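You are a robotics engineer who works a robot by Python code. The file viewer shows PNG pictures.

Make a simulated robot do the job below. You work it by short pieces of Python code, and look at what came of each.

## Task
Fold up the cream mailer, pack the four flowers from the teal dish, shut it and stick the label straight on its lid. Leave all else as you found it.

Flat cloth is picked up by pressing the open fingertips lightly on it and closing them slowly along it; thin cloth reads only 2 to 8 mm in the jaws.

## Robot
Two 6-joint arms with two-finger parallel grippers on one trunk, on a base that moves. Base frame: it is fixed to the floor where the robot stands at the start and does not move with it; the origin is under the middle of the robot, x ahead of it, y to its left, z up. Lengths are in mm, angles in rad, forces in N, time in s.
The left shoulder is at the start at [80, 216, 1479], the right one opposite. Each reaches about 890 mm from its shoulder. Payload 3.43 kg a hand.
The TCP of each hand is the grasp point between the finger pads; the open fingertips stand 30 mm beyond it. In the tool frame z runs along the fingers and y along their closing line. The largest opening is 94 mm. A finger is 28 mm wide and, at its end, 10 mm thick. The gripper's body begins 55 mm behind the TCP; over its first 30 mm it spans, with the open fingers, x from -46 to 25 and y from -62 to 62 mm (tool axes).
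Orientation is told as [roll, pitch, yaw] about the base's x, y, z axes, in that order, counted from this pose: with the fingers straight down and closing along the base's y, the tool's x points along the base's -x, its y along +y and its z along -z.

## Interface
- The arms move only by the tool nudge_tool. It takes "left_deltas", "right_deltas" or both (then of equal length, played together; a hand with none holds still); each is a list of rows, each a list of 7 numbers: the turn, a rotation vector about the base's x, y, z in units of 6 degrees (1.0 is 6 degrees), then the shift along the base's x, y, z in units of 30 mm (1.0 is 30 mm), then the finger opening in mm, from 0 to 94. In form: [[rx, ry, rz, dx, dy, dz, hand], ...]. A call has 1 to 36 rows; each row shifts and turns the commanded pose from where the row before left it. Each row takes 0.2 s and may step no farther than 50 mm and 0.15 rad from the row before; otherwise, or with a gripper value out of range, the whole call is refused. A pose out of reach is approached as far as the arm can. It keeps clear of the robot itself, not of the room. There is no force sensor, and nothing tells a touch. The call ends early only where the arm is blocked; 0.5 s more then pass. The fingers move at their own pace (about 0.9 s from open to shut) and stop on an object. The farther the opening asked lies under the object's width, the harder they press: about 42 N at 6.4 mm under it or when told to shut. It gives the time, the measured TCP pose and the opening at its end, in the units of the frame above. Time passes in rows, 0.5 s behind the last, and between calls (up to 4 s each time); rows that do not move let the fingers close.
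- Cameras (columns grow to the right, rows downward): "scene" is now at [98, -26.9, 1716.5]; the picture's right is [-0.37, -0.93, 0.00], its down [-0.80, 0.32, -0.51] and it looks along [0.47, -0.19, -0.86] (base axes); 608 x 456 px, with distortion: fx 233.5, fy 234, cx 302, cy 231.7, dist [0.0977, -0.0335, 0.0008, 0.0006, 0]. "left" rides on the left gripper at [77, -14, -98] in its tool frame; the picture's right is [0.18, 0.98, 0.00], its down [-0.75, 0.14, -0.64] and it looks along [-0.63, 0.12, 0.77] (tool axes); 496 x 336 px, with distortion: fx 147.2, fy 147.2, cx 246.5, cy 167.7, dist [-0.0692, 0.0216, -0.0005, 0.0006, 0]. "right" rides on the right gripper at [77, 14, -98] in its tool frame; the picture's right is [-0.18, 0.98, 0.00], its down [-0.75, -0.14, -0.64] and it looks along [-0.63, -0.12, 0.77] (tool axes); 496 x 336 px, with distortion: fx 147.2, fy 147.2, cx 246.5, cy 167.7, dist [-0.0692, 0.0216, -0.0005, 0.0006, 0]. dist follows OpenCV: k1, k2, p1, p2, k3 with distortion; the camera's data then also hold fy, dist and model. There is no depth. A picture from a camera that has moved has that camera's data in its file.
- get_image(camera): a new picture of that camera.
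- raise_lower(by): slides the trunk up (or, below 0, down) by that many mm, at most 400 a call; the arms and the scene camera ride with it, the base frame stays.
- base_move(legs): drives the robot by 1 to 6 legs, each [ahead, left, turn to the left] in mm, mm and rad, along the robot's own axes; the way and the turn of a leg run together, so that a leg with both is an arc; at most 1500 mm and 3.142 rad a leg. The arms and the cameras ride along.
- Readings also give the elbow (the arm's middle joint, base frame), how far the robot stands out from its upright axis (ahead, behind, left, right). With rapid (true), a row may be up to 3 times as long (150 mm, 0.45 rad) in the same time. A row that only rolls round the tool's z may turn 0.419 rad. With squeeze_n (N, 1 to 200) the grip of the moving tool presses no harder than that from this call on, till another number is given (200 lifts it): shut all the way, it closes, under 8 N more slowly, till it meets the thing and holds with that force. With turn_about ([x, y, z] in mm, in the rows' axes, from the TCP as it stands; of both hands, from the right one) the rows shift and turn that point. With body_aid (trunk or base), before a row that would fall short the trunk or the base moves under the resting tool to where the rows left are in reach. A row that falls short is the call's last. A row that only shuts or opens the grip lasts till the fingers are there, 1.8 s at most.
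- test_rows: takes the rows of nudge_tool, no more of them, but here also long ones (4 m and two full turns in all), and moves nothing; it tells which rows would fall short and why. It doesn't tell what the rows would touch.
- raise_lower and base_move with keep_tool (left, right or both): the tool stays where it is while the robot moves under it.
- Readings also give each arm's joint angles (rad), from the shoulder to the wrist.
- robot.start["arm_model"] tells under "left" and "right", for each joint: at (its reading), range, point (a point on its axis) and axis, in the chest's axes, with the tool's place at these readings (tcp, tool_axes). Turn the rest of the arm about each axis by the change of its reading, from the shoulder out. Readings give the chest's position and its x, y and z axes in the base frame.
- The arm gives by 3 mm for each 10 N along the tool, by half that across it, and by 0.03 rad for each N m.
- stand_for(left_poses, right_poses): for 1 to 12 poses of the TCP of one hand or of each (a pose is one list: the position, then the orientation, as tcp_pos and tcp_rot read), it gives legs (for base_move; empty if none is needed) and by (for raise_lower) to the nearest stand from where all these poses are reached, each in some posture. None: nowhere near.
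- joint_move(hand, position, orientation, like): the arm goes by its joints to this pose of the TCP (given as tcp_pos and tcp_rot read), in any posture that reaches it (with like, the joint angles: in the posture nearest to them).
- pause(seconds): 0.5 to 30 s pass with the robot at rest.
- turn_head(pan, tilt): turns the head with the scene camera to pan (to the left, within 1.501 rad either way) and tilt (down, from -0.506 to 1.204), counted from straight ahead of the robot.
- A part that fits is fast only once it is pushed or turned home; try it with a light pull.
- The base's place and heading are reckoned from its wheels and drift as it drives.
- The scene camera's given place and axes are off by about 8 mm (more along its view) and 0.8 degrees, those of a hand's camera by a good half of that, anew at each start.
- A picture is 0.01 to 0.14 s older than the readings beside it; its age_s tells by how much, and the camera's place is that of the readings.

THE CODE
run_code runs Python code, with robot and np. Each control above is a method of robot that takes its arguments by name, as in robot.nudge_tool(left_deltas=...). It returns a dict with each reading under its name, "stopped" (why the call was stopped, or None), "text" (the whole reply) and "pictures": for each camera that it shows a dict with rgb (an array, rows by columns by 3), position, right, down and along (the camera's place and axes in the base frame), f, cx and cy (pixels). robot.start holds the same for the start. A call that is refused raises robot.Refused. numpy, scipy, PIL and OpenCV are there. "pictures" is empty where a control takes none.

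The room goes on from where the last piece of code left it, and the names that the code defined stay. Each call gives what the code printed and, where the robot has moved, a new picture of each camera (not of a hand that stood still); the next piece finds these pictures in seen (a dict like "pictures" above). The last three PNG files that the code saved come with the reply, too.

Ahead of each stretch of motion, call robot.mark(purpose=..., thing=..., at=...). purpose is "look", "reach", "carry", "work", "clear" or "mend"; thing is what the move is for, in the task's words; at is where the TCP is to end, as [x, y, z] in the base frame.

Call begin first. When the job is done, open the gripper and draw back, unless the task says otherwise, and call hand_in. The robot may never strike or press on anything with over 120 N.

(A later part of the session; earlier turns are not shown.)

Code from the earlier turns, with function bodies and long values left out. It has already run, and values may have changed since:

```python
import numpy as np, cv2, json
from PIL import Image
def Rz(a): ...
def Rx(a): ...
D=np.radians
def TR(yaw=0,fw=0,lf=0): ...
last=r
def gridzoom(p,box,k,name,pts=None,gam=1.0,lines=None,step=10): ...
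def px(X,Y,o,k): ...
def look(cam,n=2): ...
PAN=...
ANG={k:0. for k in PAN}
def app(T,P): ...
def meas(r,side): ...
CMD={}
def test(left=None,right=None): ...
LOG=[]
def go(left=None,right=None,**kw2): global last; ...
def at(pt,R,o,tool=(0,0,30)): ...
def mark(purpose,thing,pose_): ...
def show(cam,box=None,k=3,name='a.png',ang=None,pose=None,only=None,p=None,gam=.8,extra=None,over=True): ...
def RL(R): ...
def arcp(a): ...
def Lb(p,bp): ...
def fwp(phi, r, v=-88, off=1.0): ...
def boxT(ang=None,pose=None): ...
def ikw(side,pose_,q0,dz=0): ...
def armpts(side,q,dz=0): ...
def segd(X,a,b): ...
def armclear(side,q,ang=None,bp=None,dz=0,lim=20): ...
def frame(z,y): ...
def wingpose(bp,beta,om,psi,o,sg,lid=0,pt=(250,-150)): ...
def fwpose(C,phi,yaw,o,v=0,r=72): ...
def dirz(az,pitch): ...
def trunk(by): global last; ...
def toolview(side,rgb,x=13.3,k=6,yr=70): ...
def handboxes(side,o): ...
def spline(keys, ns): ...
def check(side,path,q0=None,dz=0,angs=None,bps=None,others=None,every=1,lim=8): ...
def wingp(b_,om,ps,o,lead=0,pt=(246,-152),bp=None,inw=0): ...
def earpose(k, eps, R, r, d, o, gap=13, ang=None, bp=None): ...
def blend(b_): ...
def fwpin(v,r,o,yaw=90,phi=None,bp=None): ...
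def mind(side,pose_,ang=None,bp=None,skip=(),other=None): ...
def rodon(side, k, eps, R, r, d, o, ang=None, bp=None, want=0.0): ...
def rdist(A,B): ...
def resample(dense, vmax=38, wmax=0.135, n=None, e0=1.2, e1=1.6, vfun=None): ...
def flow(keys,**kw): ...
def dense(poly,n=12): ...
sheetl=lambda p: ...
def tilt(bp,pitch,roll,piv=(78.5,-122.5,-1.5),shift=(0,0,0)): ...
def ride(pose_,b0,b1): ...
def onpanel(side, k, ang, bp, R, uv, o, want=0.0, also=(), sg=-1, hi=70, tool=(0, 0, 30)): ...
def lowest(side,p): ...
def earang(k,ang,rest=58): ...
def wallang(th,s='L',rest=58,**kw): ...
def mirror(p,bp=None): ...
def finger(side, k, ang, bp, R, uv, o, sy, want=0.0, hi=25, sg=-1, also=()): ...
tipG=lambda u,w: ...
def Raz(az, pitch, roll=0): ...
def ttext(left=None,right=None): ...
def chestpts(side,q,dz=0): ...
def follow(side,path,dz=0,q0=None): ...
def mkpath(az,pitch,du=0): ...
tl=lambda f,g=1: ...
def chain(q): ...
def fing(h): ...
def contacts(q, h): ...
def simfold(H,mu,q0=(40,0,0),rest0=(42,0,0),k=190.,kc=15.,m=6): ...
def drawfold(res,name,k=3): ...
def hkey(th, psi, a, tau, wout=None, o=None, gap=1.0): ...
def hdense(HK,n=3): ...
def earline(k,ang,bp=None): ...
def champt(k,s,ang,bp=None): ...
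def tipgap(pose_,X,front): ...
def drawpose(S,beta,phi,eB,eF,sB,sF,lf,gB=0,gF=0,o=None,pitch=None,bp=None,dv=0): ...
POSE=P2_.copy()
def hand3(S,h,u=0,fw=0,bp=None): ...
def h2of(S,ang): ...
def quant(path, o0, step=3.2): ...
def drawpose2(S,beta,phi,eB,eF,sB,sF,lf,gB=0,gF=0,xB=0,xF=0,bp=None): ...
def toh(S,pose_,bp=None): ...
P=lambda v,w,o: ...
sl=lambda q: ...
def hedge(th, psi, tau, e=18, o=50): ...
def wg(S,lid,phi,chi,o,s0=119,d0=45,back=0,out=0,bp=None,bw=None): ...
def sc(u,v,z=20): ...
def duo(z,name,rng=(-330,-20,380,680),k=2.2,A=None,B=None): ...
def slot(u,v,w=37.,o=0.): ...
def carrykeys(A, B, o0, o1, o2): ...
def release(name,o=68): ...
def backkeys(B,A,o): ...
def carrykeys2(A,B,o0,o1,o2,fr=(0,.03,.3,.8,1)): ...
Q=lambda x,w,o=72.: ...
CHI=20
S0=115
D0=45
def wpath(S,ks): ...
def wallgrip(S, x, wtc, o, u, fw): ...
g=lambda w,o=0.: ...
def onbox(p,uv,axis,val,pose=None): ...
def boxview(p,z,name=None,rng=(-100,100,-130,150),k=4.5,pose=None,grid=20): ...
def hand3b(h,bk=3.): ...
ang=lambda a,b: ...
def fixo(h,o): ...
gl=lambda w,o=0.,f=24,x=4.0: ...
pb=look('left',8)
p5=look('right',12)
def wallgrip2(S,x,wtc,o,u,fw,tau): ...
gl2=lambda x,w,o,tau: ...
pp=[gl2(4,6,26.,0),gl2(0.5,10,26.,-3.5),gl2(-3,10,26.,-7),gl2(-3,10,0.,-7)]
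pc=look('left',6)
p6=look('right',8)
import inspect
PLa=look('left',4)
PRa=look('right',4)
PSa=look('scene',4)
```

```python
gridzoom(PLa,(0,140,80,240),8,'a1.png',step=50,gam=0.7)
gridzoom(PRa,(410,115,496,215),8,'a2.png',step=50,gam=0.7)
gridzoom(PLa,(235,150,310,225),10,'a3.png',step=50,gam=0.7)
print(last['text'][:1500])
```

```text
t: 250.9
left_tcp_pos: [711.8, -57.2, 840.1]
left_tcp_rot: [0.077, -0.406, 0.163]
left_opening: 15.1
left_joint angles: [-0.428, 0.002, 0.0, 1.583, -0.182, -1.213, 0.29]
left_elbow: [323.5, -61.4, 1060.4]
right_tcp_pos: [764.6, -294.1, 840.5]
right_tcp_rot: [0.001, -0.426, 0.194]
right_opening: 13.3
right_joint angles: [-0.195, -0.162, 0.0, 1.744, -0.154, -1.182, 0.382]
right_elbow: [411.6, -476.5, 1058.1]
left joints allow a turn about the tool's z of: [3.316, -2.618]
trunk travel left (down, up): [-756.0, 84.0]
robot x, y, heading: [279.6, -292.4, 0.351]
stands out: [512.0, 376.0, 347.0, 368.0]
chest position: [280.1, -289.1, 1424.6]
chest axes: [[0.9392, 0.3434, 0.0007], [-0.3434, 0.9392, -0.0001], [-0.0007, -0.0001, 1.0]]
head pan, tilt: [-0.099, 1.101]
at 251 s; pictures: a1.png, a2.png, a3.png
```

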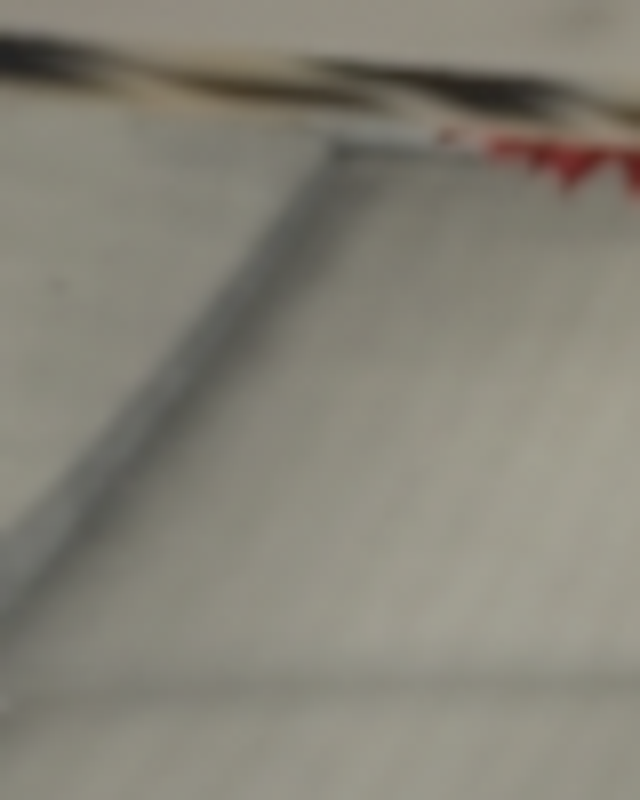

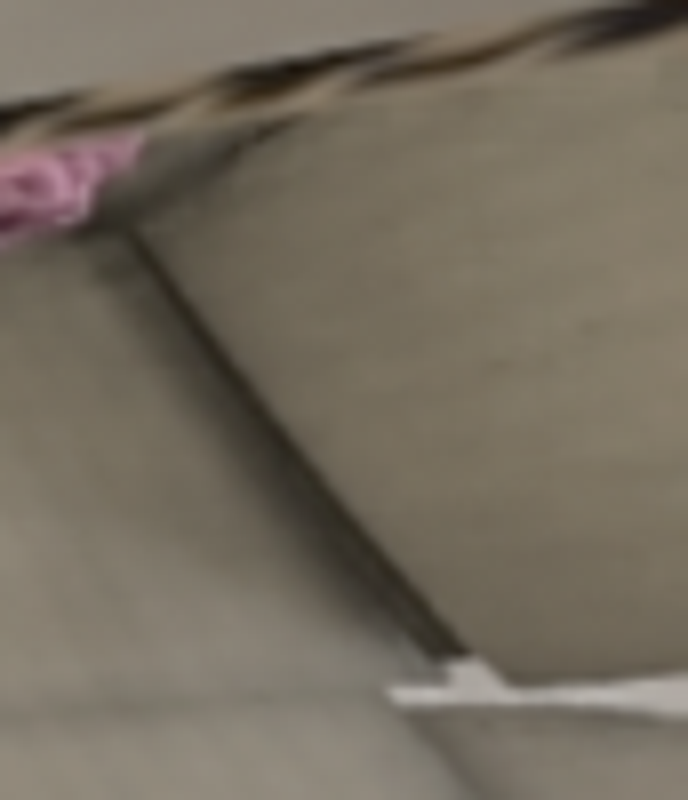

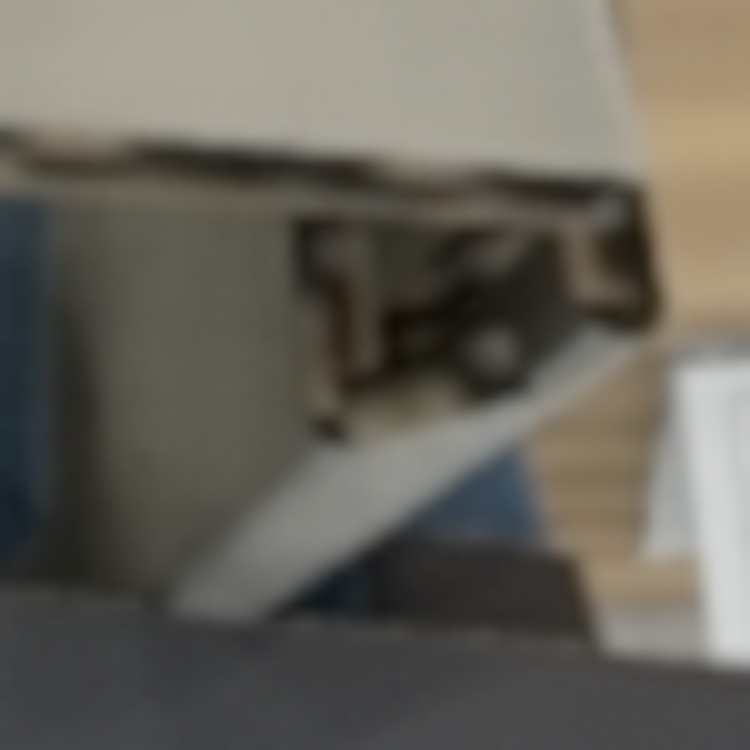

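```python
print([l for l in LOG if 'click' in str(l).lower()][:2])
P=[gl2(-3,w,0,-7) for w in (10,8,5,2,0,-2,-2)]
mark('work','left inner wall tabs into their slots',P[-1])
r=go(left=P,squeeze_n=12)
m=meas(last,'left'); print(m[0],P[-1][0],last['left_opening'],last['stopped'])
PLb=look('left',4); PRb=look('right',4)
gridzoom(PRb,(410,115,496,215),8,'a2.png',step=50,gam=0.7)
gridzoom(PLb,(235,150,310,225),10,'a3.png',step=50,gam=0.7)
```

```text
[]
left: cmd [-17.9 104.1  25.2] meas-cmd [-1.1 -1.8 13.5] fk-cmd [-0.7 -2.7 13.5] rot [-1.8  0.5 -0.2] open 16.8 (cmd 0) q [-0.44  0.01  1.56 -0.2  -1.21  0.3 ]
right: cmd [ -19.9 -140.3   36.2] meas-cmd [0.7 0.6 3. ] fk-cmd [1.  0.4 3. ] rot [ 0.1  1.  -0.2] open 13.3 (cmd 0) q [-0.19 -0.16  1.74 -0.15 -1.19  0.38]
t 252.4 stopped None chest [277.6, -290.8, 1423.9]
[-19.02648274 102.38223324  38.66865486] [-17.91463359 104.13717826  25.20208085] 16.8 None
at 252 s; pictures: scene, a2.png, a3.png
```

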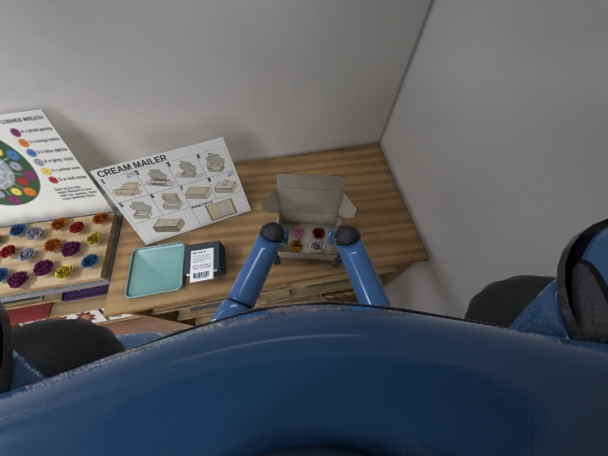

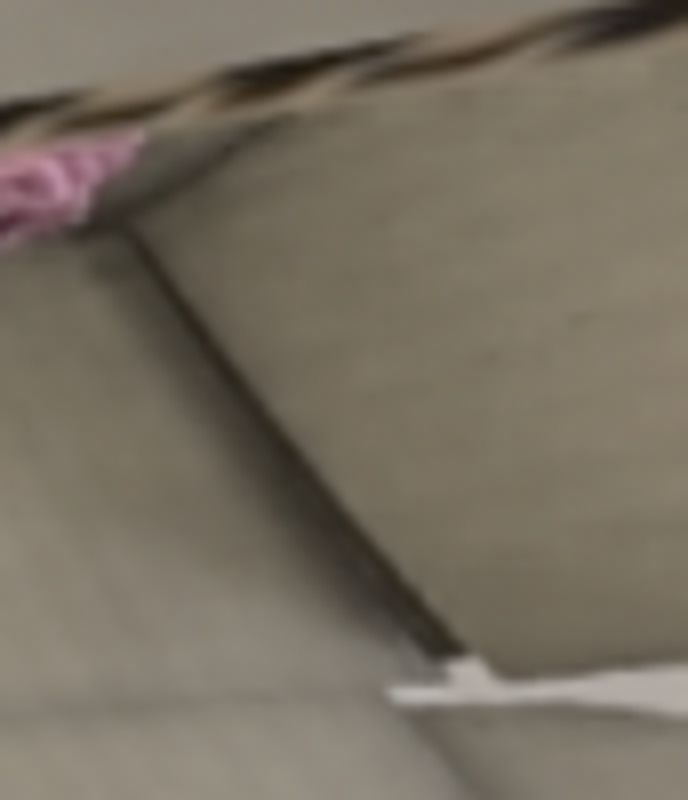

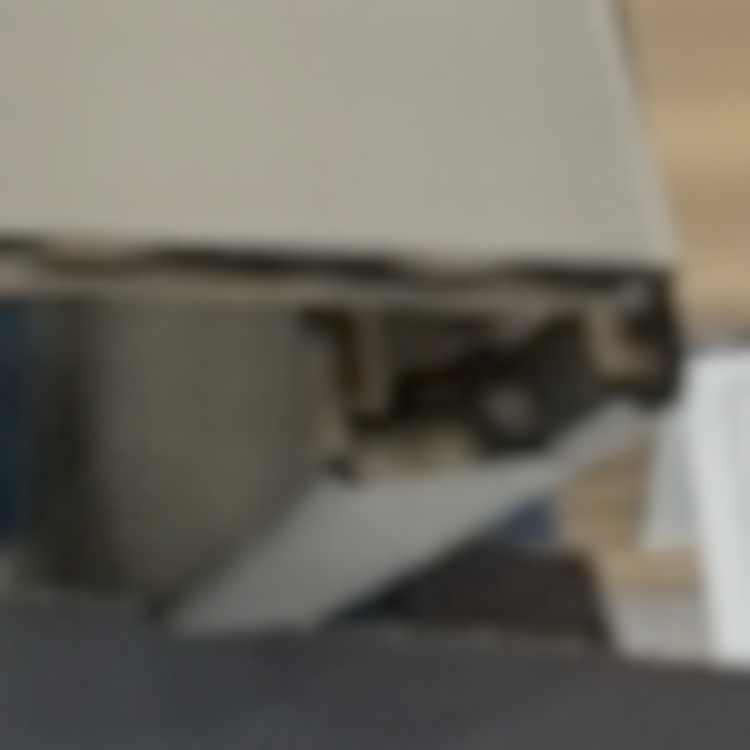

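```python
for p,pts in ((PLa,[(320,440),(660,322),(300,215),(650,185)]),(PLb,[(335,485),(678,400),(305,305),(672,272)])):
    Q=[onbox(p,px(X,Y,(235,150),10),0,-76) for X,Y in pts]
    print(np.round(Q,1), np.degrees(np.arctan2(Q[0][2]-Q[1][2],Q[1][1]-Q[0][1])), np.degrees(np.arctan2(Q[2][2]-Q[3][2],Q[3][1]-Q[2][1])))
gridzoom(PRb,(185,135,245,195),12,'a1.png',step=50,gam=0.7)
gridzoom(PLb,(0,0,496,336),2,'a2.png',step=50,gam=0.7)
gridzoom(PRb,(420,125,460,150),24,'a3.png',step=50,gam=0.7)
```

```text
[[-76.  115.9  79.9]
 [-76.  126.6  75.9]
 [-76.  115.7  73.2]
 [-76.  127.1  71.4]] 20.524383373147966 9.300259448348518
[[-76.  114.8  78.3]
 [-76.  125.2  75.8]
 [-76.  114.4  73.3]
 [-76.  125.8  71.8]] 13.821428775037035 7.270291529420795
at 252 s; pictures: a1.png, a2.png, a3.png
```

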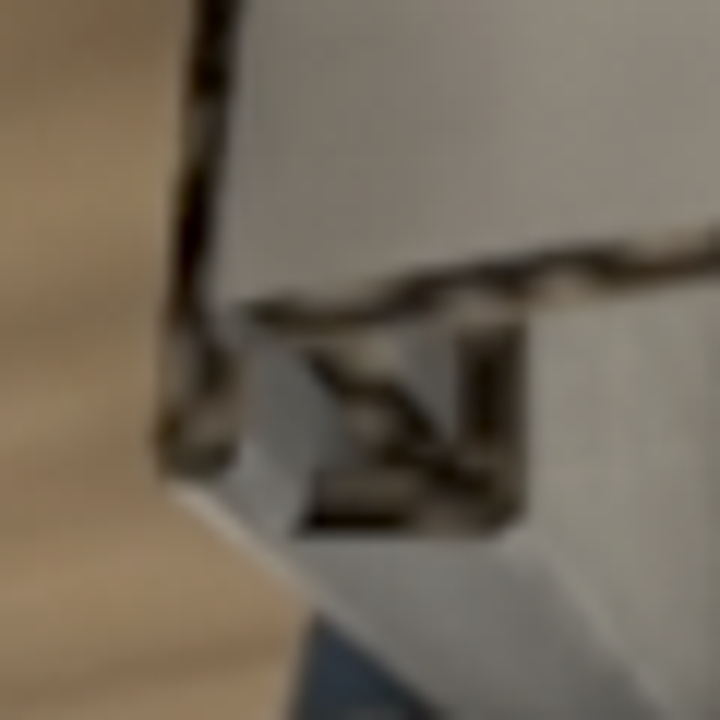

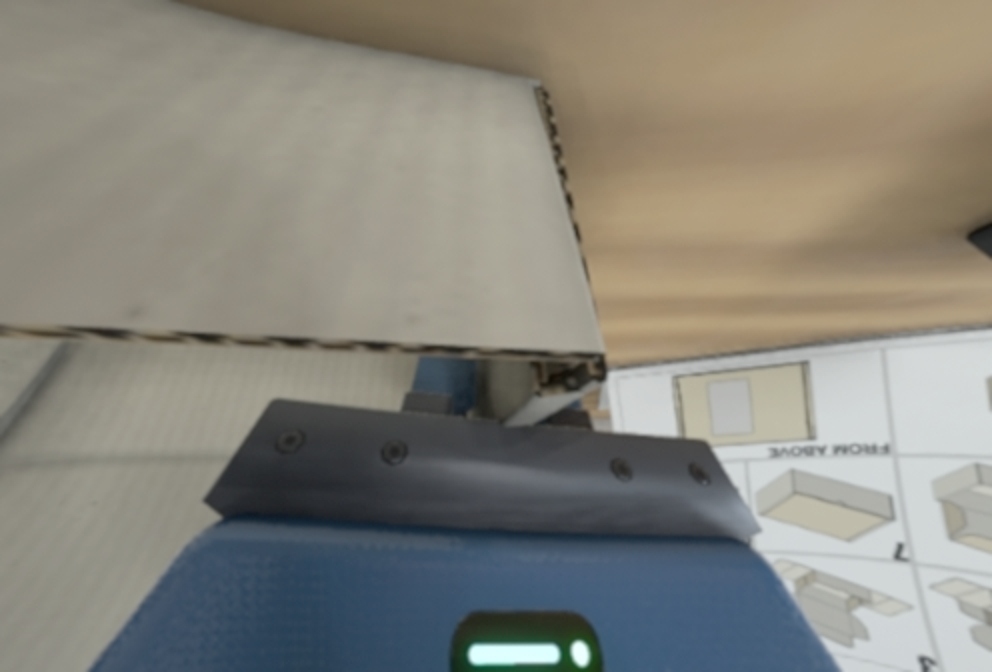

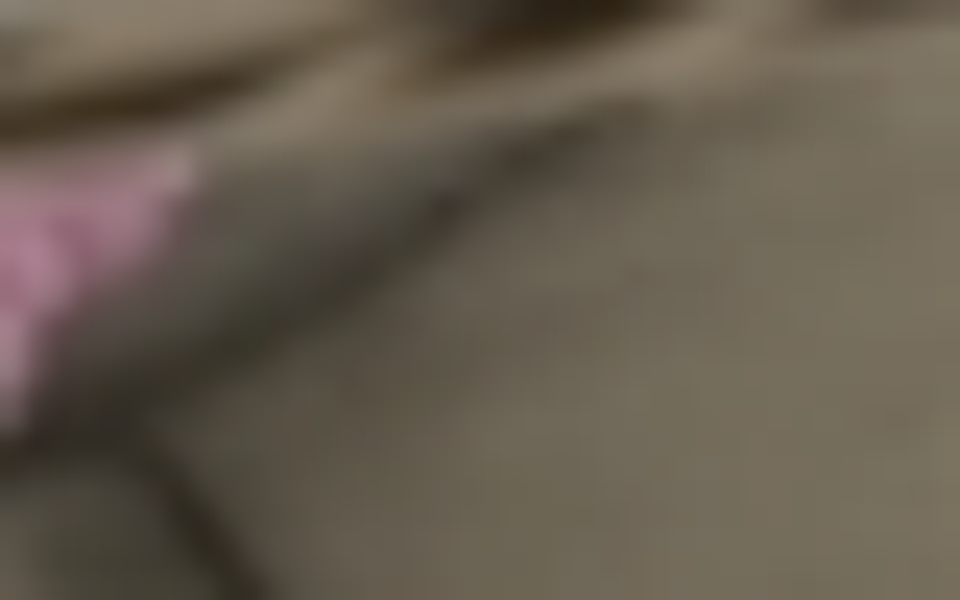

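```python
Q=[onbox(PRb,px(X,Y,(185,135),12),0,-76) for X,Y in [(522,535),(162,472),(525,310),(215,315)]]
print(np.round(Q,1))
from PIL import Image
def pair(ps,box,k,name,gam=0.7,vert=False):
    ims=[]
    for p in ps:
        a=np.asarray(p['rgb']).astype(float)[box[1]:box[3],box[0]:box[2]]
        a=(255*(a/255)**gam).clip(0,255).astype(np.uint8)
        ims.append(np.asarray(Image.fromarray(a).resize((a.shape[1]*k,a.shape[0]*k),Image.BICUBIC)))
    Image.fromarray(np.concatenate(ims,0 if vert else 1)).save(name)
pair([PRa,PRb],(420,120,465,150),14,'a1.png',0.6)
pair([PLa,PLb],(255,165,305,210),12,'a2.png',0.6)
pair([PRa,PRb],(450,185,496,215),14,'a3.png',0.6)
```

```text
[[ -76.  -116.1   79.7]
 [ -76.  -126.5   76.3]
 [ -76.  -115.9   73. ]
 [ -76.  -125.2   71.5]]
at 252 s; pictures: a1.png, a2.png, a3.png
```

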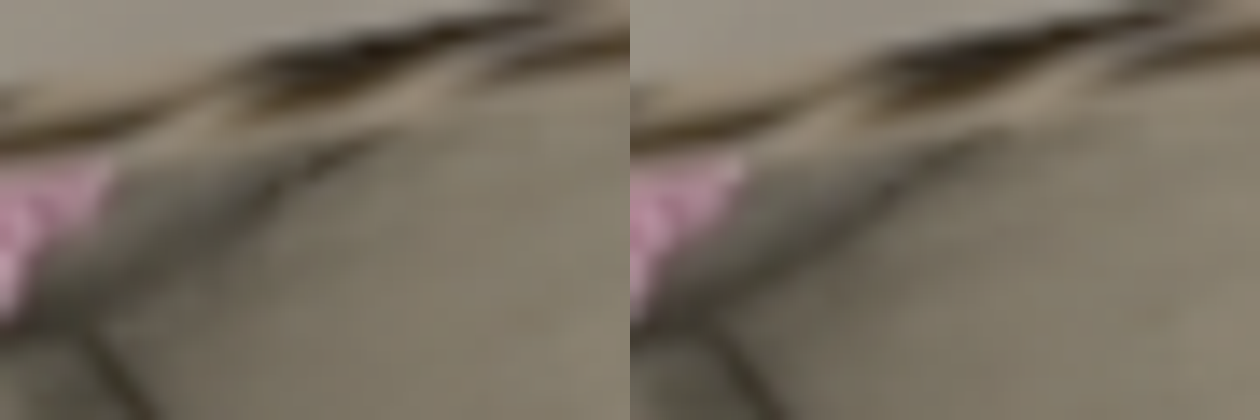

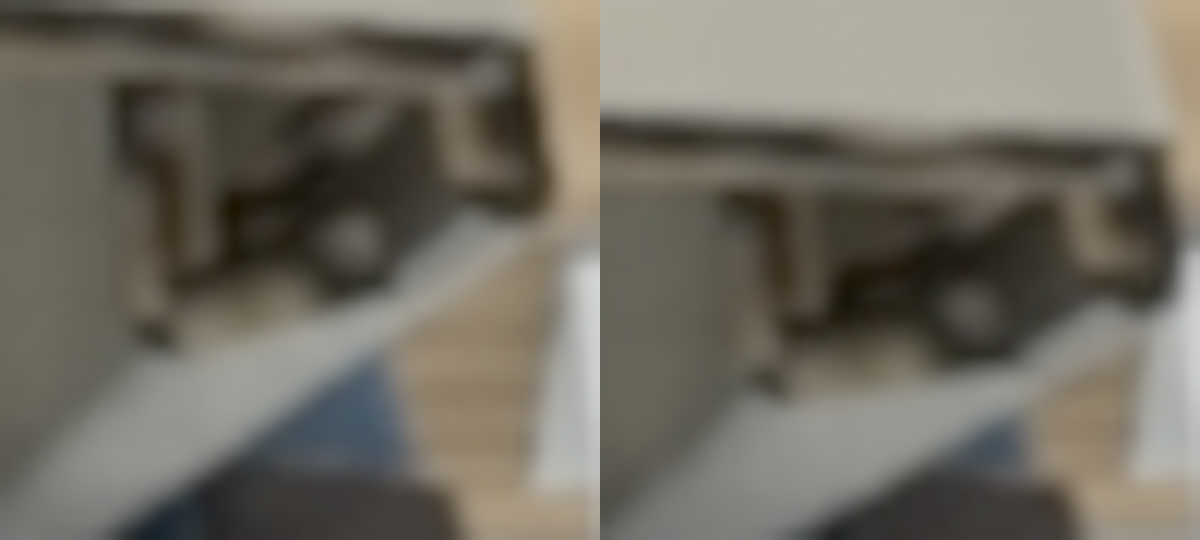

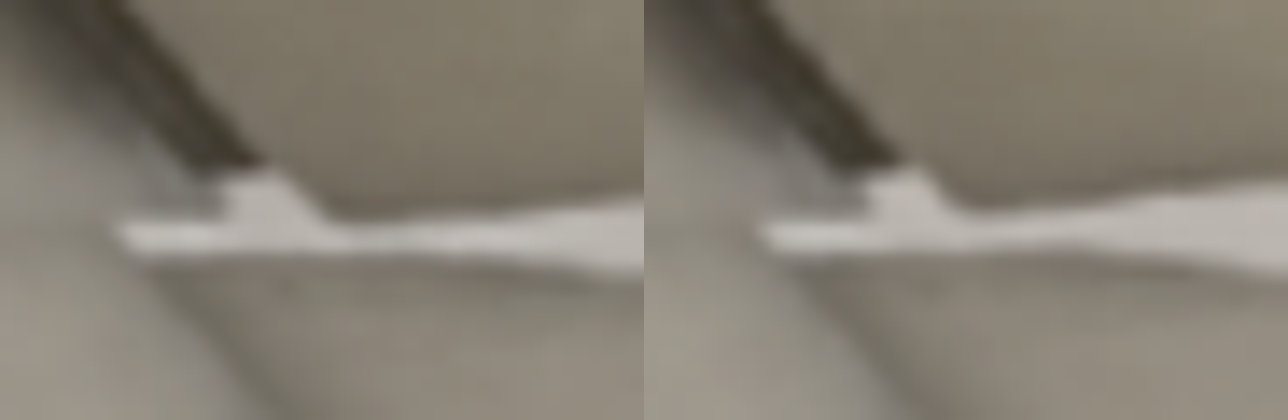

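```python
T=boxT(POSE) if True else None
def tobox(p):
    T=boxT(POSE); 
    T=np.array(T)
    return (np.linalg.inv(T)@np.r_[p,1])[:3]
for nm,P in [('L0',wallgrip('L',1.5,10,0,3,24)),('L7',gl2(-3,10,0,-7)),('R0',g(9)),('R7',wallgrip2('R',-3,10,0,8,25,-7)),('R7b',wallgrip2('R',-3,10,0,8,25,7))]:
    print(nm,[np.round(tobox(P[0]+P[1]@np.array([0,0,z])),1) for z in (30,0,-45)])
for s in ('left','right'):
    m=meas(last,s); print(s,[np.round(tobox(m[0]+m[1]@np.array([0,0,z])),1) for z in (30,0,-45)])
```

```text
Traceback (most recent call last):
  File "code199", line 1, in <module>
    T=boxT(POSE) if True else None
      ~~~~^^^^^^
  File "code37", line 4, in boxT
    a=dict(ANG); a.update(ang or {}); pose=POSE if pose is None else np.r_[pose,0,0][:6]
                          ^^^^^^^^^
ValueError: The truth value of an array with more than one element is ambiguous. Use a.any() or a.all()
at 252 s; pictures: none, as the robot has not moved
```

```python
def tobox(p):
    return Rz(-POSE[3])@(np.array(p)-np.array(POSE[:3]))
print(np.round(Rz(90),2))
for nm,P in [('L0',wallgrip('L',1.5,10,0,3,24)),('L7',gl2(-3,10,0,-7)),('R0',g(9)),('R7',wallgrip2('R',-3,10,0,8,25,-7)),('R7b',wallgrip2('R',-3,10,0,8,25,7))]:
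    print(nm,[np.round(tobox(P[0]+P[1]@np.array([0,0,z])),1) for z in (30,0,-45)])
for s in ('left','right'):
    m=meas(last,s); print(s,[np.round(tobox(m[0]+m[1]@np.array([0,0,z])),1) for z in (30,0,-45)])
print(list(boxT().keys()))
```

```text
[[-0.45 -0.89  0.  ]
 [ 0.89 -0.45  0.  ]
 [ 0.    0.    1.  ]]
L0 [array([-115.5,   38. ,   10. ]), array([-119.1,   26.4,   37.4]), array([-124.4,    8.8,   78.5])]
L7 [array([-119.8,   39.4,   10. ]), array([-120.2,   26.7,   37.2]), array([-120.7,    7.7,   78. ])]
R0 [array([118.7, -27.5,   9. ]), array([115. , -39.7,  36.2]), array([109.5, -57.9,  77. ])]
R7 [array([123. , -28.8,  10. ]), array([116.2, -40. ,  37. ]), array([105.9, -56.8,  77.5])]
R7b [array([123. , -28.8,  10. ]), array([122.5, -41.9,  37. ]), array([121.8, -61.6,  77.5])]
left [array([-117.6,   37.3,   11.3]), array([-118.8,   25.2,   38.7]), array([-120.5,    6.9,   79.8])]
right [array([117.9, -28.1,  11.8]), array([114.3, -39.8,  39.2]), array([109.1, -57.3,  80.3])]
['floor', 'FW', 'BW', 'lid', 'tuck', 'FEL', 'BEL', 'WL', 'OL', 'SL', 'IL', 'FER', 'BER', 'WR', 'OR', 'SR', 'IR']
at 252 s; pictures: none, as the robot has not moved
```

```python
def tobox(p):
    return Rz(-np.radians(POSE[3]))@(np.array(p)-np.array(POSE[:3]))
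for nm,P in [('L0',wallgrip('L',1.5,10,0,3,24)),('L7',gl2(-3,10,0,-7)),('R0',g(9)),('R7',wallgrip2('R',-3,10,0,8,25,-7)),('R7b',wallgrip2('R',-3,10,0,8,25,7))]:
    print(nm,[np.round(tobox(P[0]+P[1]@np.array([0,0,z])),1) for z in (30,0,-45)])
for s in ('left','right'):
    m=meas(last,s); print(s,[np.round(tobox(m[0]+m[1]@np.array([0,0,z])),1) for z in (30,0,-45)])
```

```text
L0 [array([  3. , 121.6,  10. ]), array([ -9.2, 121.6,  37.4]), array([-27.5, 121.6,  78.5])]
L7 [array([  3. , 126.1,  10. ]), array([ -9.2, 122.8,  37.2]), array([-27.5, 117.8,  78. ])]
R0 [array([   8. , -121.6,    9. ]), array([  -4.7, -121.6,   36.2]), array([ -23.7, -121.6,   77. ])]
R7 [array([   8. , -126.1,   10. ]), array([  -4.7, -122.8,   37. ]), array([ -23.7, -117.8,   77.5])]
R7b [array([   8. , -126.1,   10. ]), array([  -4.7, -129.4,   37. ]), array([ -23.7, -134.4,   77.5])]
left [array([  1.7, 123.4,  11.3]), array([-10.3, 121. ,  38.7]), array([-28.3, 117.4,  79.8])]
right [array([   7.2, -121. ,   11.8]), array([  -5. , -121. ,   39.2]), array([ -23.3, -121. ,   80.3])]
at 252 s; pictures: none, as the robot has not moved
```

```python
gr2=lambda x,w,o,tau: wallgrip2('R',x,w,o,8,25,tau)
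P=[gr2(0,11,0,-2.3),gr2(-1.5,11.5,0,-4.7),gr2(-3,11.5,0,-7),gr2(-3,11,0,-7)]+[gr2(-3,w,0,-7) for w in (8,5,2,0,-2,-2)]
print(test(None,P))
mark('work','right inner wall tabs into their slots',P[-1])
r=go(right=P,squeeze_n=12)
PLc=look('left',4); PRc=look('right',4)
pair([PRb,PRc],(190,145,240,195),12,'a1.png',0.6)
pair([PLb,PLc],(255,165,305,210),12,'a2.png',0.6)
pair([PLb,PLc],(0,165,60,240),10,'a3.png',0.6)
```

```text
right_deltas 10 rows, max step 3.0 mm 0.042 rad
every row is in reach
None
left: cmd [-17.9 104.1  25.2] meas-cmd [-1.1 -2.1 13.2] fk-cmd [-0.  -2.7 13.8] rot [-1.9  0.5 -0.3] open 16.8 (cmd 0) q [-0.43  0.01  1.56 -0.2  -1.2   0.29]
right: cmd [ -19.  -141.4   25. ] meas-cmd [-1.8  1.  13.1] fk-cmd [-1.5  0.8 13.7] rot [1.8 0.6 0.1] open 17.0 (cmd 0) q [-0.24 -0.14  1.71 -0.25 -1.22  0.42]
t 254.5 stopped None chest [275.0, -291.4, 1424.2]
at 255 s; pictures: scene, right, a1.png, a2.png, a3.png
```

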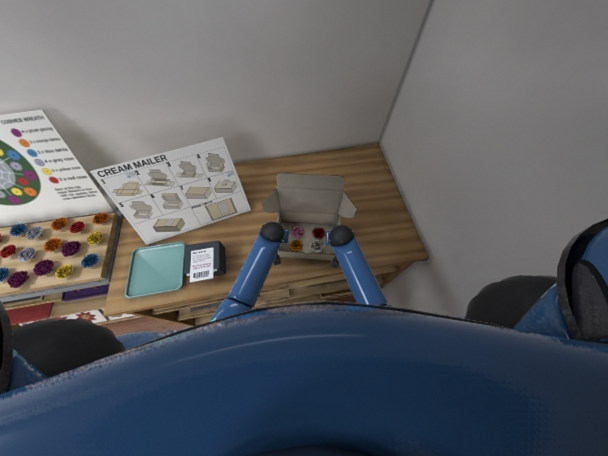

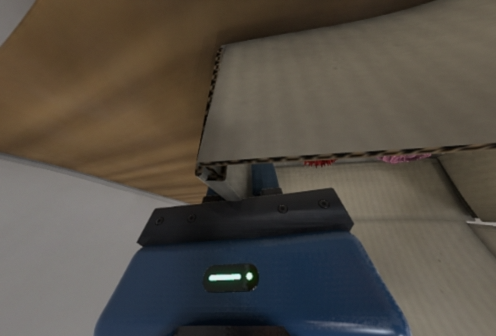

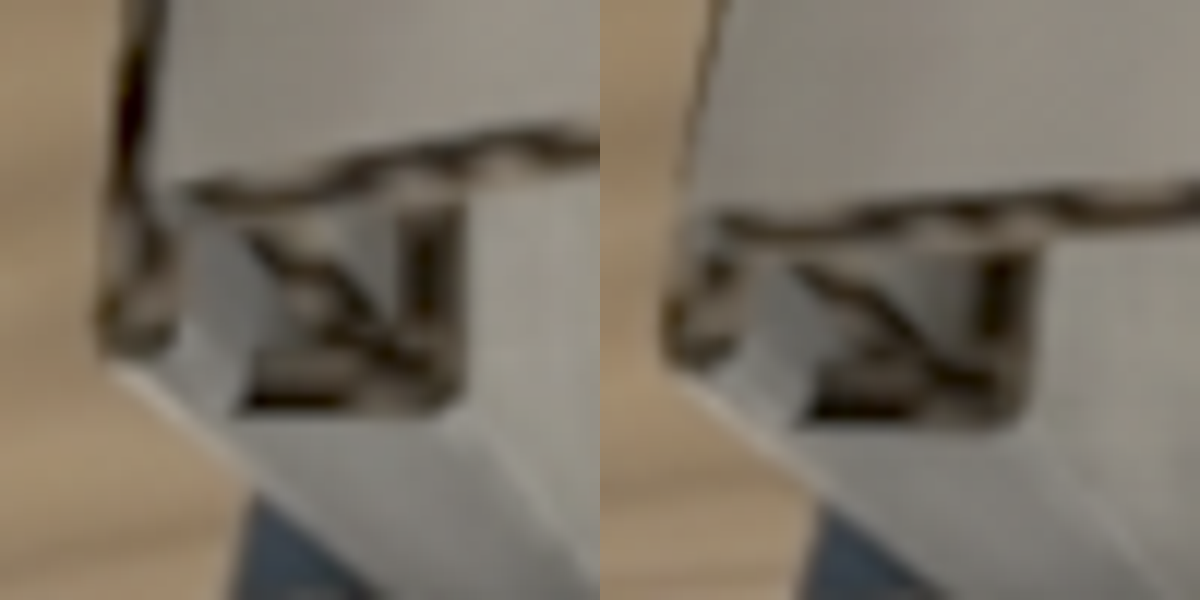

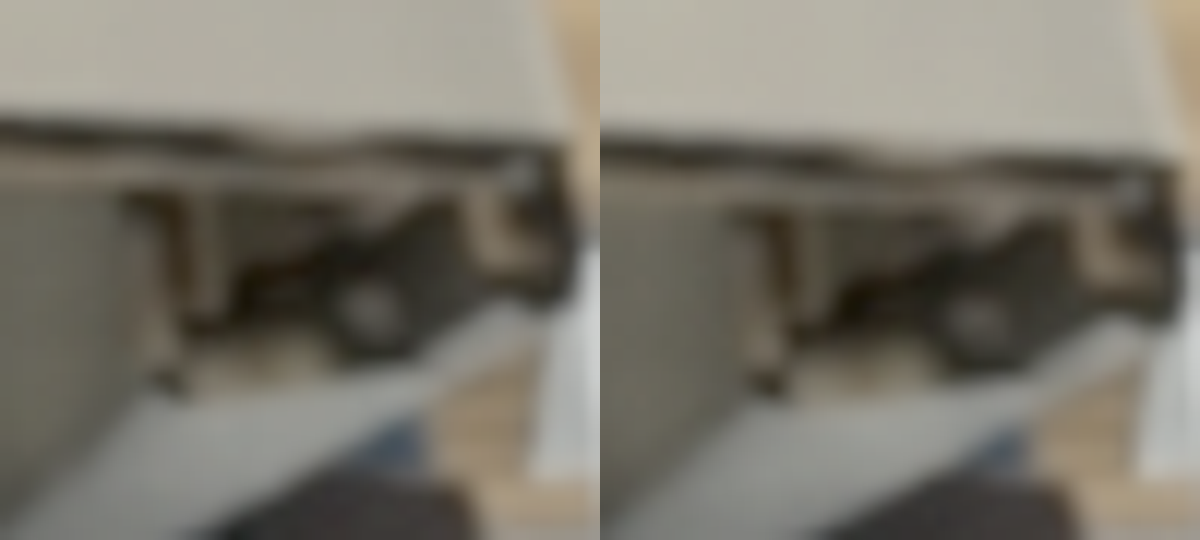

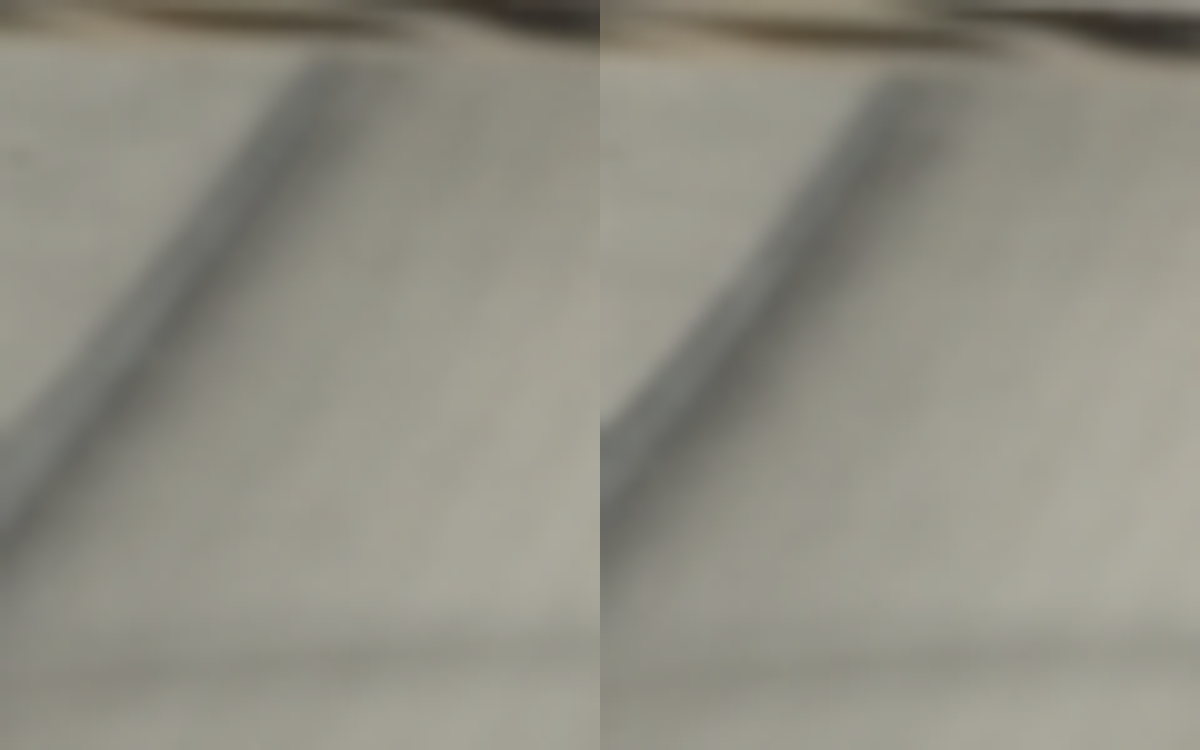

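```python
def strip(p,pts,org,k):
    Q=np.array([onbox(p,px(X,Y,org,k),0,-76) for X,Y in pts]); print(np.round(Q,1).tolist())
strip(PRb,[(462,415),(100,355),(465,190),(165,195)],(190,145),12)
strip(PRc,[(1025-600,435),(665-600,368),(1045-600,232),(700-600,225)],(190,145),12)
strip(PLb,[(160,398),(578,305),(125,185),(565,150)],(255,165),12)
strip(PLc,[(765-600,398),(1178-600,320),(740-600,200),(1170-600,160)],(255,165),12)
print(last['text'])
```

```text
[[-76.0, -116.1, 79.7], [-76.0, -126.6, 76.4], [-76.0, -115.9, 73.0], [-76.0, -124.9, 71.6]]
[[-76.0, -115.2, 79.3], [-76.0, -126.2, 76.7], [-76.0, -115.1, 73.1], [-76.0, -125.9, 72.1]]
[[-76.0, 114.7, 78.2], [-76.0, 125.2, 75.9], [-76.0, 114.3, 73.3], [-76.0, 125.7, 71.9]]
[[-76.0, 116.0, 77.8], [-76.0, 126.3, 75.8], [-76.0, 115.8, 73.2], [-76.0, 126.9, 71.7]]
t: 254.5
left_tcp_pos: [712.3, -58.2, 839.2]
left_tcp_rot: [0.097, -0.41, 0.15]
left_opening: 16.8
left_joint angles: [-0.433, 0.014, 0.0, 1.555, -0.199, -1.201, 0.291]
left_elbow: [322.0, -61.6, 1058.9]
right_tcp_pos: [763.1, -295.3, 838.9]
right_tcp_rot: [-0.1, -0.423, 0.24]
right_opening: 17.0
right_joint angles: [-0.244, -0.14, 0.0, 1.712, -0.251, -1.22, 0.419]
right_elbow: [417.4, -471.0, 1058.9]
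right joints allow a turn about the tool's z of: [2.443, -3.316]
trunk travel left (down, up): [-756.0, 84.0]
robot x, y, heading: [279.7, -292.4, 0.351]
stands out: [513.0, 376.0, 347.0, 368.0]
chest position: [275.0, -291.4, 1424.2]
chest axes: [[0.9392, 0.3433, 0.0046], [-0.3433, 0.9392, 0.0001], [-0.0043, -0.0016, 1.0]]
head pan, tilt: [-0.099, 1.101]
at 255 s; pictures: none, as the robot has not moved
```

```python
print(CHI,S0,D0)
for S in 'LR':
    for a in [(6,45,20,24,115,103),(6,45,20,24,115,45),(6,94,20,0,115,45),(30,94,20,0,115,45),(60,94,20,0,115,45)]:
        P=wg(S,*a); print(S,a,np.round(tobox(P[0]),1),'z',np.round(P[1][:,2],2),'x',np.round(P[1][:,0],2),'y',np.round(P[1][:,1],2))
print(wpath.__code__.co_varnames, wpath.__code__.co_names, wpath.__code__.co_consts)
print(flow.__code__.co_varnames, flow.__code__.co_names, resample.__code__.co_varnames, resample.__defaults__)
print(PAN['WL'],PAN['lid'],PAN['tuck'])
```

```text
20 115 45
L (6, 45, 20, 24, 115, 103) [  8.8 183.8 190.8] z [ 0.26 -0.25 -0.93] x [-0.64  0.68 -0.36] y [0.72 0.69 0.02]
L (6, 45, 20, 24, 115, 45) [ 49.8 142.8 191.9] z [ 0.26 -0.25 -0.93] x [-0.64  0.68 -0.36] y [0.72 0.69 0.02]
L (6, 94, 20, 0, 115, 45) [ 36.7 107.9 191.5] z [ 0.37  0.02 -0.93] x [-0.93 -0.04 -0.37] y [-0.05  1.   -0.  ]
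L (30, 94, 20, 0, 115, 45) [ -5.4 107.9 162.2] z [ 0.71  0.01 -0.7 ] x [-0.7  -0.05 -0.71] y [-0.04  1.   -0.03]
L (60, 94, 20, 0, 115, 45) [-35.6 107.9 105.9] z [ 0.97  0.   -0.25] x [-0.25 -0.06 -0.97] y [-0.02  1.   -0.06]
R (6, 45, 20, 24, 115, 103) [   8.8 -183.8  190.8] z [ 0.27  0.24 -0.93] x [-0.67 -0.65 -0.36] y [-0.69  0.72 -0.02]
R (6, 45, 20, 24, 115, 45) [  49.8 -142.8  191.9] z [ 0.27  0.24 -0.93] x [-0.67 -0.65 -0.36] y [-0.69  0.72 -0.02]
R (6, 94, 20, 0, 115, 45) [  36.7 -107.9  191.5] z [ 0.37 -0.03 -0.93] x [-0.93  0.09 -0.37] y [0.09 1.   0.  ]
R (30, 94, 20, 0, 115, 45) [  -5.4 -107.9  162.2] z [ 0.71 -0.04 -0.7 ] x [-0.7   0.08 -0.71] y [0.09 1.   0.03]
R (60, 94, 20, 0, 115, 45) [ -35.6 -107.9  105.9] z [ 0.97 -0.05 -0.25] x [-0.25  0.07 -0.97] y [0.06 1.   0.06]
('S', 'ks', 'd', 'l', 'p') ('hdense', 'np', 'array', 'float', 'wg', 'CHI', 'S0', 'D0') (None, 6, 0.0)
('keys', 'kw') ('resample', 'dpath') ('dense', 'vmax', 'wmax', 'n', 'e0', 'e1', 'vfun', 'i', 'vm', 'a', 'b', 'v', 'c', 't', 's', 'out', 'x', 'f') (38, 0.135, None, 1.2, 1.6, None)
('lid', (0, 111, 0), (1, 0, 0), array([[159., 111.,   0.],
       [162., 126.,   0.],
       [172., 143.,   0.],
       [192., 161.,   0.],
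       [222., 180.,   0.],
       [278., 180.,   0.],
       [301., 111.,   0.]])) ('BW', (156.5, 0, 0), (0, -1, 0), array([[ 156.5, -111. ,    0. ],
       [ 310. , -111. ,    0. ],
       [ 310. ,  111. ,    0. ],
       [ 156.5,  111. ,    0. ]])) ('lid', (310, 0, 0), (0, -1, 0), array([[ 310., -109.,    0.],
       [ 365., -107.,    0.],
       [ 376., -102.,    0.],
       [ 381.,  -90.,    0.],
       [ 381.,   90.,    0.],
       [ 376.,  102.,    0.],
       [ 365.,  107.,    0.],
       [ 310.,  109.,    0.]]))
at 255 s; pictures: none, as the robot has not moved
```

```python
PSc=look('scene',6)
show('scene',(235,150,415,275),7,'a1.png',p=PSc)
print(LOG[-40:] if isinstance(LOG,list) and len(str(LOG[-40:]))<6000 else (type(LOG),len(LOG),str(LOG[-1])[:300]))
```

```text
(<class 'list'>, 89, "({'left': [array([-17.91463359, 104.13717826,  25.20208085]), array([[-0.91218574,  0.02251823,  0.40915781],\n       [ 0.07028188,  0.99229068,  0.10207676],\n       [-0.40370489,  0.12186934, -0.90673603]]), 0.0], 'right': [array([ -18.96304115, -141.44871808,   24.98656919]), array([[-0.90724301,  ")
at 255 s; pictures: a1.png
```

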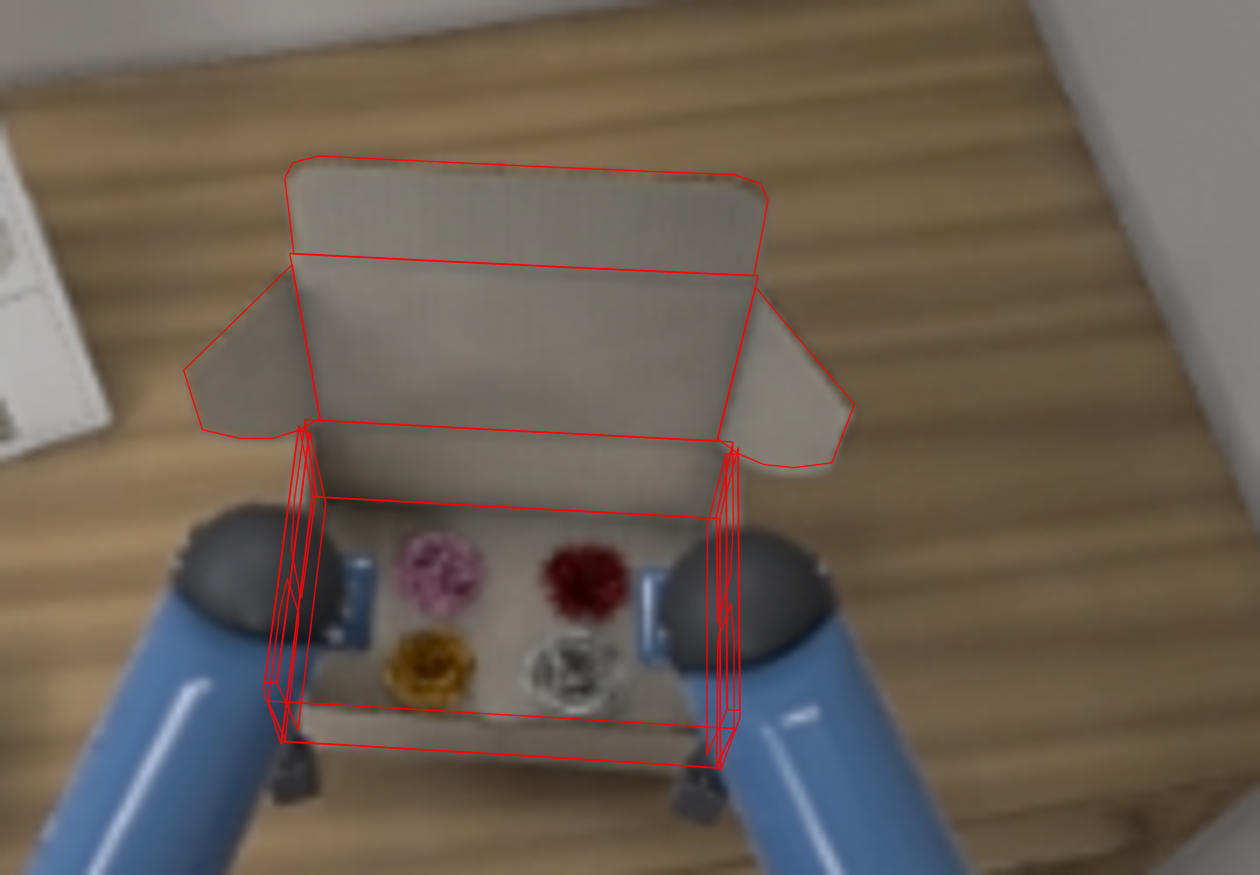

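```python
ANG.update(SL=88,IL=90,SR=89,IR=90)
paths={}
for S,side,u,fw in (('L','left',3,24),('R','right',8,25)):
    f=lambda x,w,o,tau,du=0,S=S,u=u,fw=fw: wallgrip2(S,x,w,o,u+du,fw,tau)
    pre=[f(-3,4,0,-7),f(-2,10,0,-5),f(0.5,13,24,-1.5),f(1.5,15,28,0)]
    keys=[pre[-1],f(1.5,50,28,0,-10),f(0,90,28,0,-20),wg(S,6,45,20,30,105,D0+75),wg(S,6,45,20,30,S0,D0+52)]
    paths[side]=pre+flow(keys,vmax=30,wmax=0.12,n=12)
    print(side,len(paths[side]))
    print(check(side,paths[side]))
print(test(paths['left'],paths['right']))
for p in paths['right']: print(np.round(tobox(p[0]),0),np.round(p[1][:,2],2),p[2])
```

```text
left 16
l 0 [-18. 104.  31.] o0 q [-0.45  0.01  1.54 -0.24 -1.18  0.32]  dq0.05 floor:f-=-1 FEL:f+b=-5 BEL:f-=-4 OL:f+b=-8 SL:body=-6 IL:f-b=-9
l 1 [-18. 104.  37.] o0 q [-0.43  0.    1.57 -0.2  -1.19  0.3 ]  dq0.04 floor:f-=4 FEL:f-b=-5 BEL:f-=-4 OL:f+b=-6 SL:f+b=-6 IL:f-b=-9
l 2 [-18. 103.  40.] o24 q [-0.4  -0.    1.59 -0.13 -1.18  0.27]  dq0.07 floor:f-=7 FEL:body=4 OL:body=2 SL:body=2 IL:f-b=2
l 3 [-18. 103.  42.] o28 q [-0.39 -0.01  1.6  -0.1  -1.18  0.25]  dq0.03 FEL:body=6 OL:body=4 SL:body=4 IL:body=4
l 4 [-21. 103.  54.] o28 q [-0.39 -0.02  1.65 -0.1  -1.22  0.25]  dq0.05 SL:f-b=6 IL:f-b=4
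l 5 [-29. 103.  81.] o28 q [-0.4  -0.04  1.75 -0.1  -1.31  0.25]  dq0.11 SL:f-b=6 IL:f-b=6
l 6 [-36. 103. 109.] o28 q [-0.4  -0.05  1.86 -0.11 -1.4   0.26]  dq0.10 
l 7 [-41. 114. 134.] o28 q [-0.36 -0.06  1.95 -0.06 -1.47  0.13]  dq0.13 
l 8 [-41. 128. 146.] o29 q [-0.29 -0.06  1.99  0.01 -1.52 -0.05]  dq0.18 
l 9 [-40. 142. 154.] o29 q [-0.22 -0.05  2.    0.08 -1.56 -0.22]  dq0.17 
l 10 [-38. 154. 159.] o29 q [-0.16 -0.03  2.    0.14 -1.6  -0.38]  dq0.16 
l 11 [-34. 166. 164.] o29 q [-0.11 -0.01  1.99  0.19 -1.64 -0.53]  dq0.15 
l 12 [-28. 175. 169.] o29 q [-0.06  0.03  1.96  0.24 -1.69 -0.67]  dq0.14 
l 13 [-17. 180. 176.] o30 q [-0.04  0.09  1.92  0.27 -1.75 -0.79]  dq0.12 
l 14 [  0. 167. 187.] o30 q [-0.07  0.14  1.89  0.27 -1.77 -0.78]  dq0.06 
l 15 [  6. 160. 191.] o30 q [-0.09  0.16  1.88  0.27 -1.77 -0.76]  dq0.02 
[-0.09039205  0.16070253  0.          1.87917757  0.26708016 -1.77110437
 -0.76461946]
right 16
r 0 [ -19. -141.   31.] o0 q [-0.26 -0.14  1.69 -0.3  -1.2   0.45]  dq0.04 floor:f+=-2 FW:cam=5 FER:f+b=-5 BER:f+=-4 OR:f-b=-8 SR:body=-6 IR:f+b=-9
r 1 [ -19. -141.   37.] o0 q [-0.24 -0.15  1.72 -0.26 -1.2   0.43]  dq0.04 floor:f+=4 FER:f+b=-5 BER:f+=-4 OR:f-b=-6 SR:f-b=-6 IR:f+b=-9
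r 2 [ -19. -141.   40.] o24 q [-0.21 -0.16  1.74 -0.19 -1.18  0.39]  dq0.07 floor:f+=7 FER:body=3 BER:f+b=8 OR:body=2 SR:body=1 IR:body=1
r 3 [ -19. -140.   42.] o28 q [-0.19 -0.17  1.75 -0.16 -1.18  0.38]  dq0.03 FER:body=5 OR:body=3 SR:body=3 IR:body=3
r 4 [ -22. -140.   54.] o28 q [-0.2  -0.18  1.8  -0.16 -1.21  0.38]  dq0.05 SR:f+b=6 IR:f+b=5
r 5 [ -30. -140.   81.] o28 q [-0.21 -0.2   1.9  -0.16 -1.3   0.38]  dq0.10 SR:f+b=6 IR:f+b=6
r 6 [ -37. -140.  109.] o28 q [-0.22 -0.21  2.   -0.16 -1.38  0.38]  dq0.10 
r 7 [ -43. -150.  134.] o28 q [-0.17 -0.23  2.1  -0.11 -1.45  0.24]  dq0.14 
r 8 [ -44. -164.  146.] o29 q [-0.08 -0.23  2.14 -0.03 -1.49  0.05]  dq0.19 
r 9 [ -45. -178.  154.] o29 q [-0.   -0.23  2.17  0.04 -1.53 -0.14]  dq0.19 
r 10 [ -43. -190.  159.] o29 q [ 0.08 -0.21  2.18  0.11 -1.57 -0.31]  dq0.18 
r 11 [ -41. -202.  164.] o29 q [ 0.15 -0.19  2.17  0.18 -1.63 -0.48]  dq0.17 
r 12 [ -36. -212.  169.] o29 q [ 0.2  -0.15  2.16  0.23 -1.69 -0.63]  dq0.15 
r 13 [ -26. -217.  176.] o30 q [ 0.24 -0.1   2.13  0.26 -1.76 -0.75]  dq0.12 
r 14 [  -8. -205.  187.] o30 q [ 0.2  -0.03  2.1   0.26 -1.79 -0.74]  dq0.06 
r 15 [  -3. -199.  191.] o30 q [ 0.18 -0.02  2.09  0.26 -1.8  -0.72]  dq0.02 
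[ 0.17573498 -0.01548289  0.          2.09288463  0.25636372 -1.7971096
 -0.71582258]
left_deltas 16 rows, max step 28.7 mm 0.115 rad
right_deltas 16 rows, max step 28.8 mm 0.115 rad
every row is in reach
None
[  -5. -123.   31.] [ 0.42 -0.12 -0.9 ] 0
[  -5. -123.   37.] [ 0.42 -0.09 -0.9 ] 0
[  -5. -122.   40.] [ 0.42 -0.03 -0.91] 24
[  -5. -122.   42.] [ 0.42 -0.01 -0.91] 28
[  -8. -122.   54.] [ 0.42 -0.01 -0.91] 28.0
[ -16. -121.   81.] [ 0.42 -0.01 -0.91] 28.0
[ -23. -122.  109.] [ 0.42 -0.01 -0.91] 28.0
[ -28. -132.  134.] [ 0.42  0.02 -0.91] 28.28428080228489
[ -30. -146.  146.] [ 0.41  0.06 -0.91] 28.56835389305224
[ -29. -160.  154.] [ 0.39  0.1  -0.92] 28.798944127280357
[ -28. -172.  159.] [ 0.37  0.13 -0.92] 29.01431640674372
[ -25. -184.  164.] [ 0.34  0.17 -0.92] 29.232612862935422
[ -20. -194.  169.] [ 0.31  0.2  -0.93] 29.4762185678921
[ -10. -199.  176.] [ 0.28  0.23 -0.93] 29.822170075897578
[   8. -186.  187.] [ 0.27  0.24 -0.93] 30.0
[  13. -180.  191.] [ 0.27  0.24 -0.93] 30.0
at 255 s; pictures: scene
```

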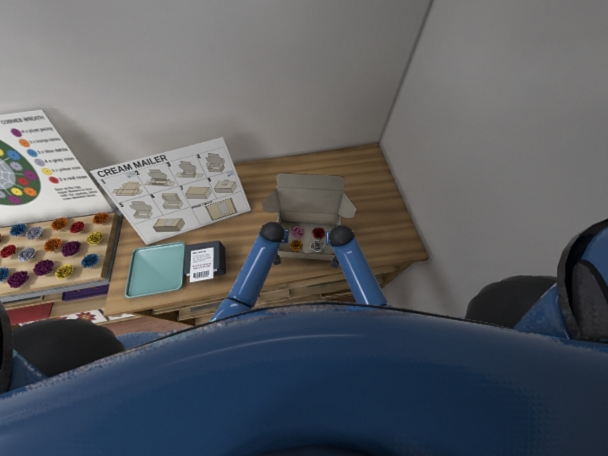

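```python
mark('clear','side walls',paths['left'][-1])
r=go(left=paths['left'][:4],right=paths['right'][:4],squeeze_n=20)
PLd=look('left',4); PRd=look('right',4)
pair([PRb,PRc,PRd],(190,145,240,195),9,'a1.png',0.6)
pair([PLa,PLc,PLd],(255,160,305,210),9,'a2.png',0.6)
```

```text
left: cmd [-17.9 103.   42.4] meas-cmd [-0.9  0.4  1.3] fk-cmd [1.  0.3 1.6] rot [-0.1 -0.1 -0. ] open 28.1 (cmd 28) q [-0.39 -0.02  1.61 -0.1  -1.18  0.25]
right: cmd [ -18.9 -140.3   42.2] meas-cmd [1.3 0.7 1. ] fk-cmd [2.9 0.6 1.3] rot [-0.1  0.  -0.2] open 27.8 (cmd 28) q [-0.2  -0.17  1.76 -0.16 -1.18  0.39]
t 255.9 stopped None chest [281.8, -289.2, 1423.6]
at 256 s; pictures: scene, right, left, a1.png, a2.png
```

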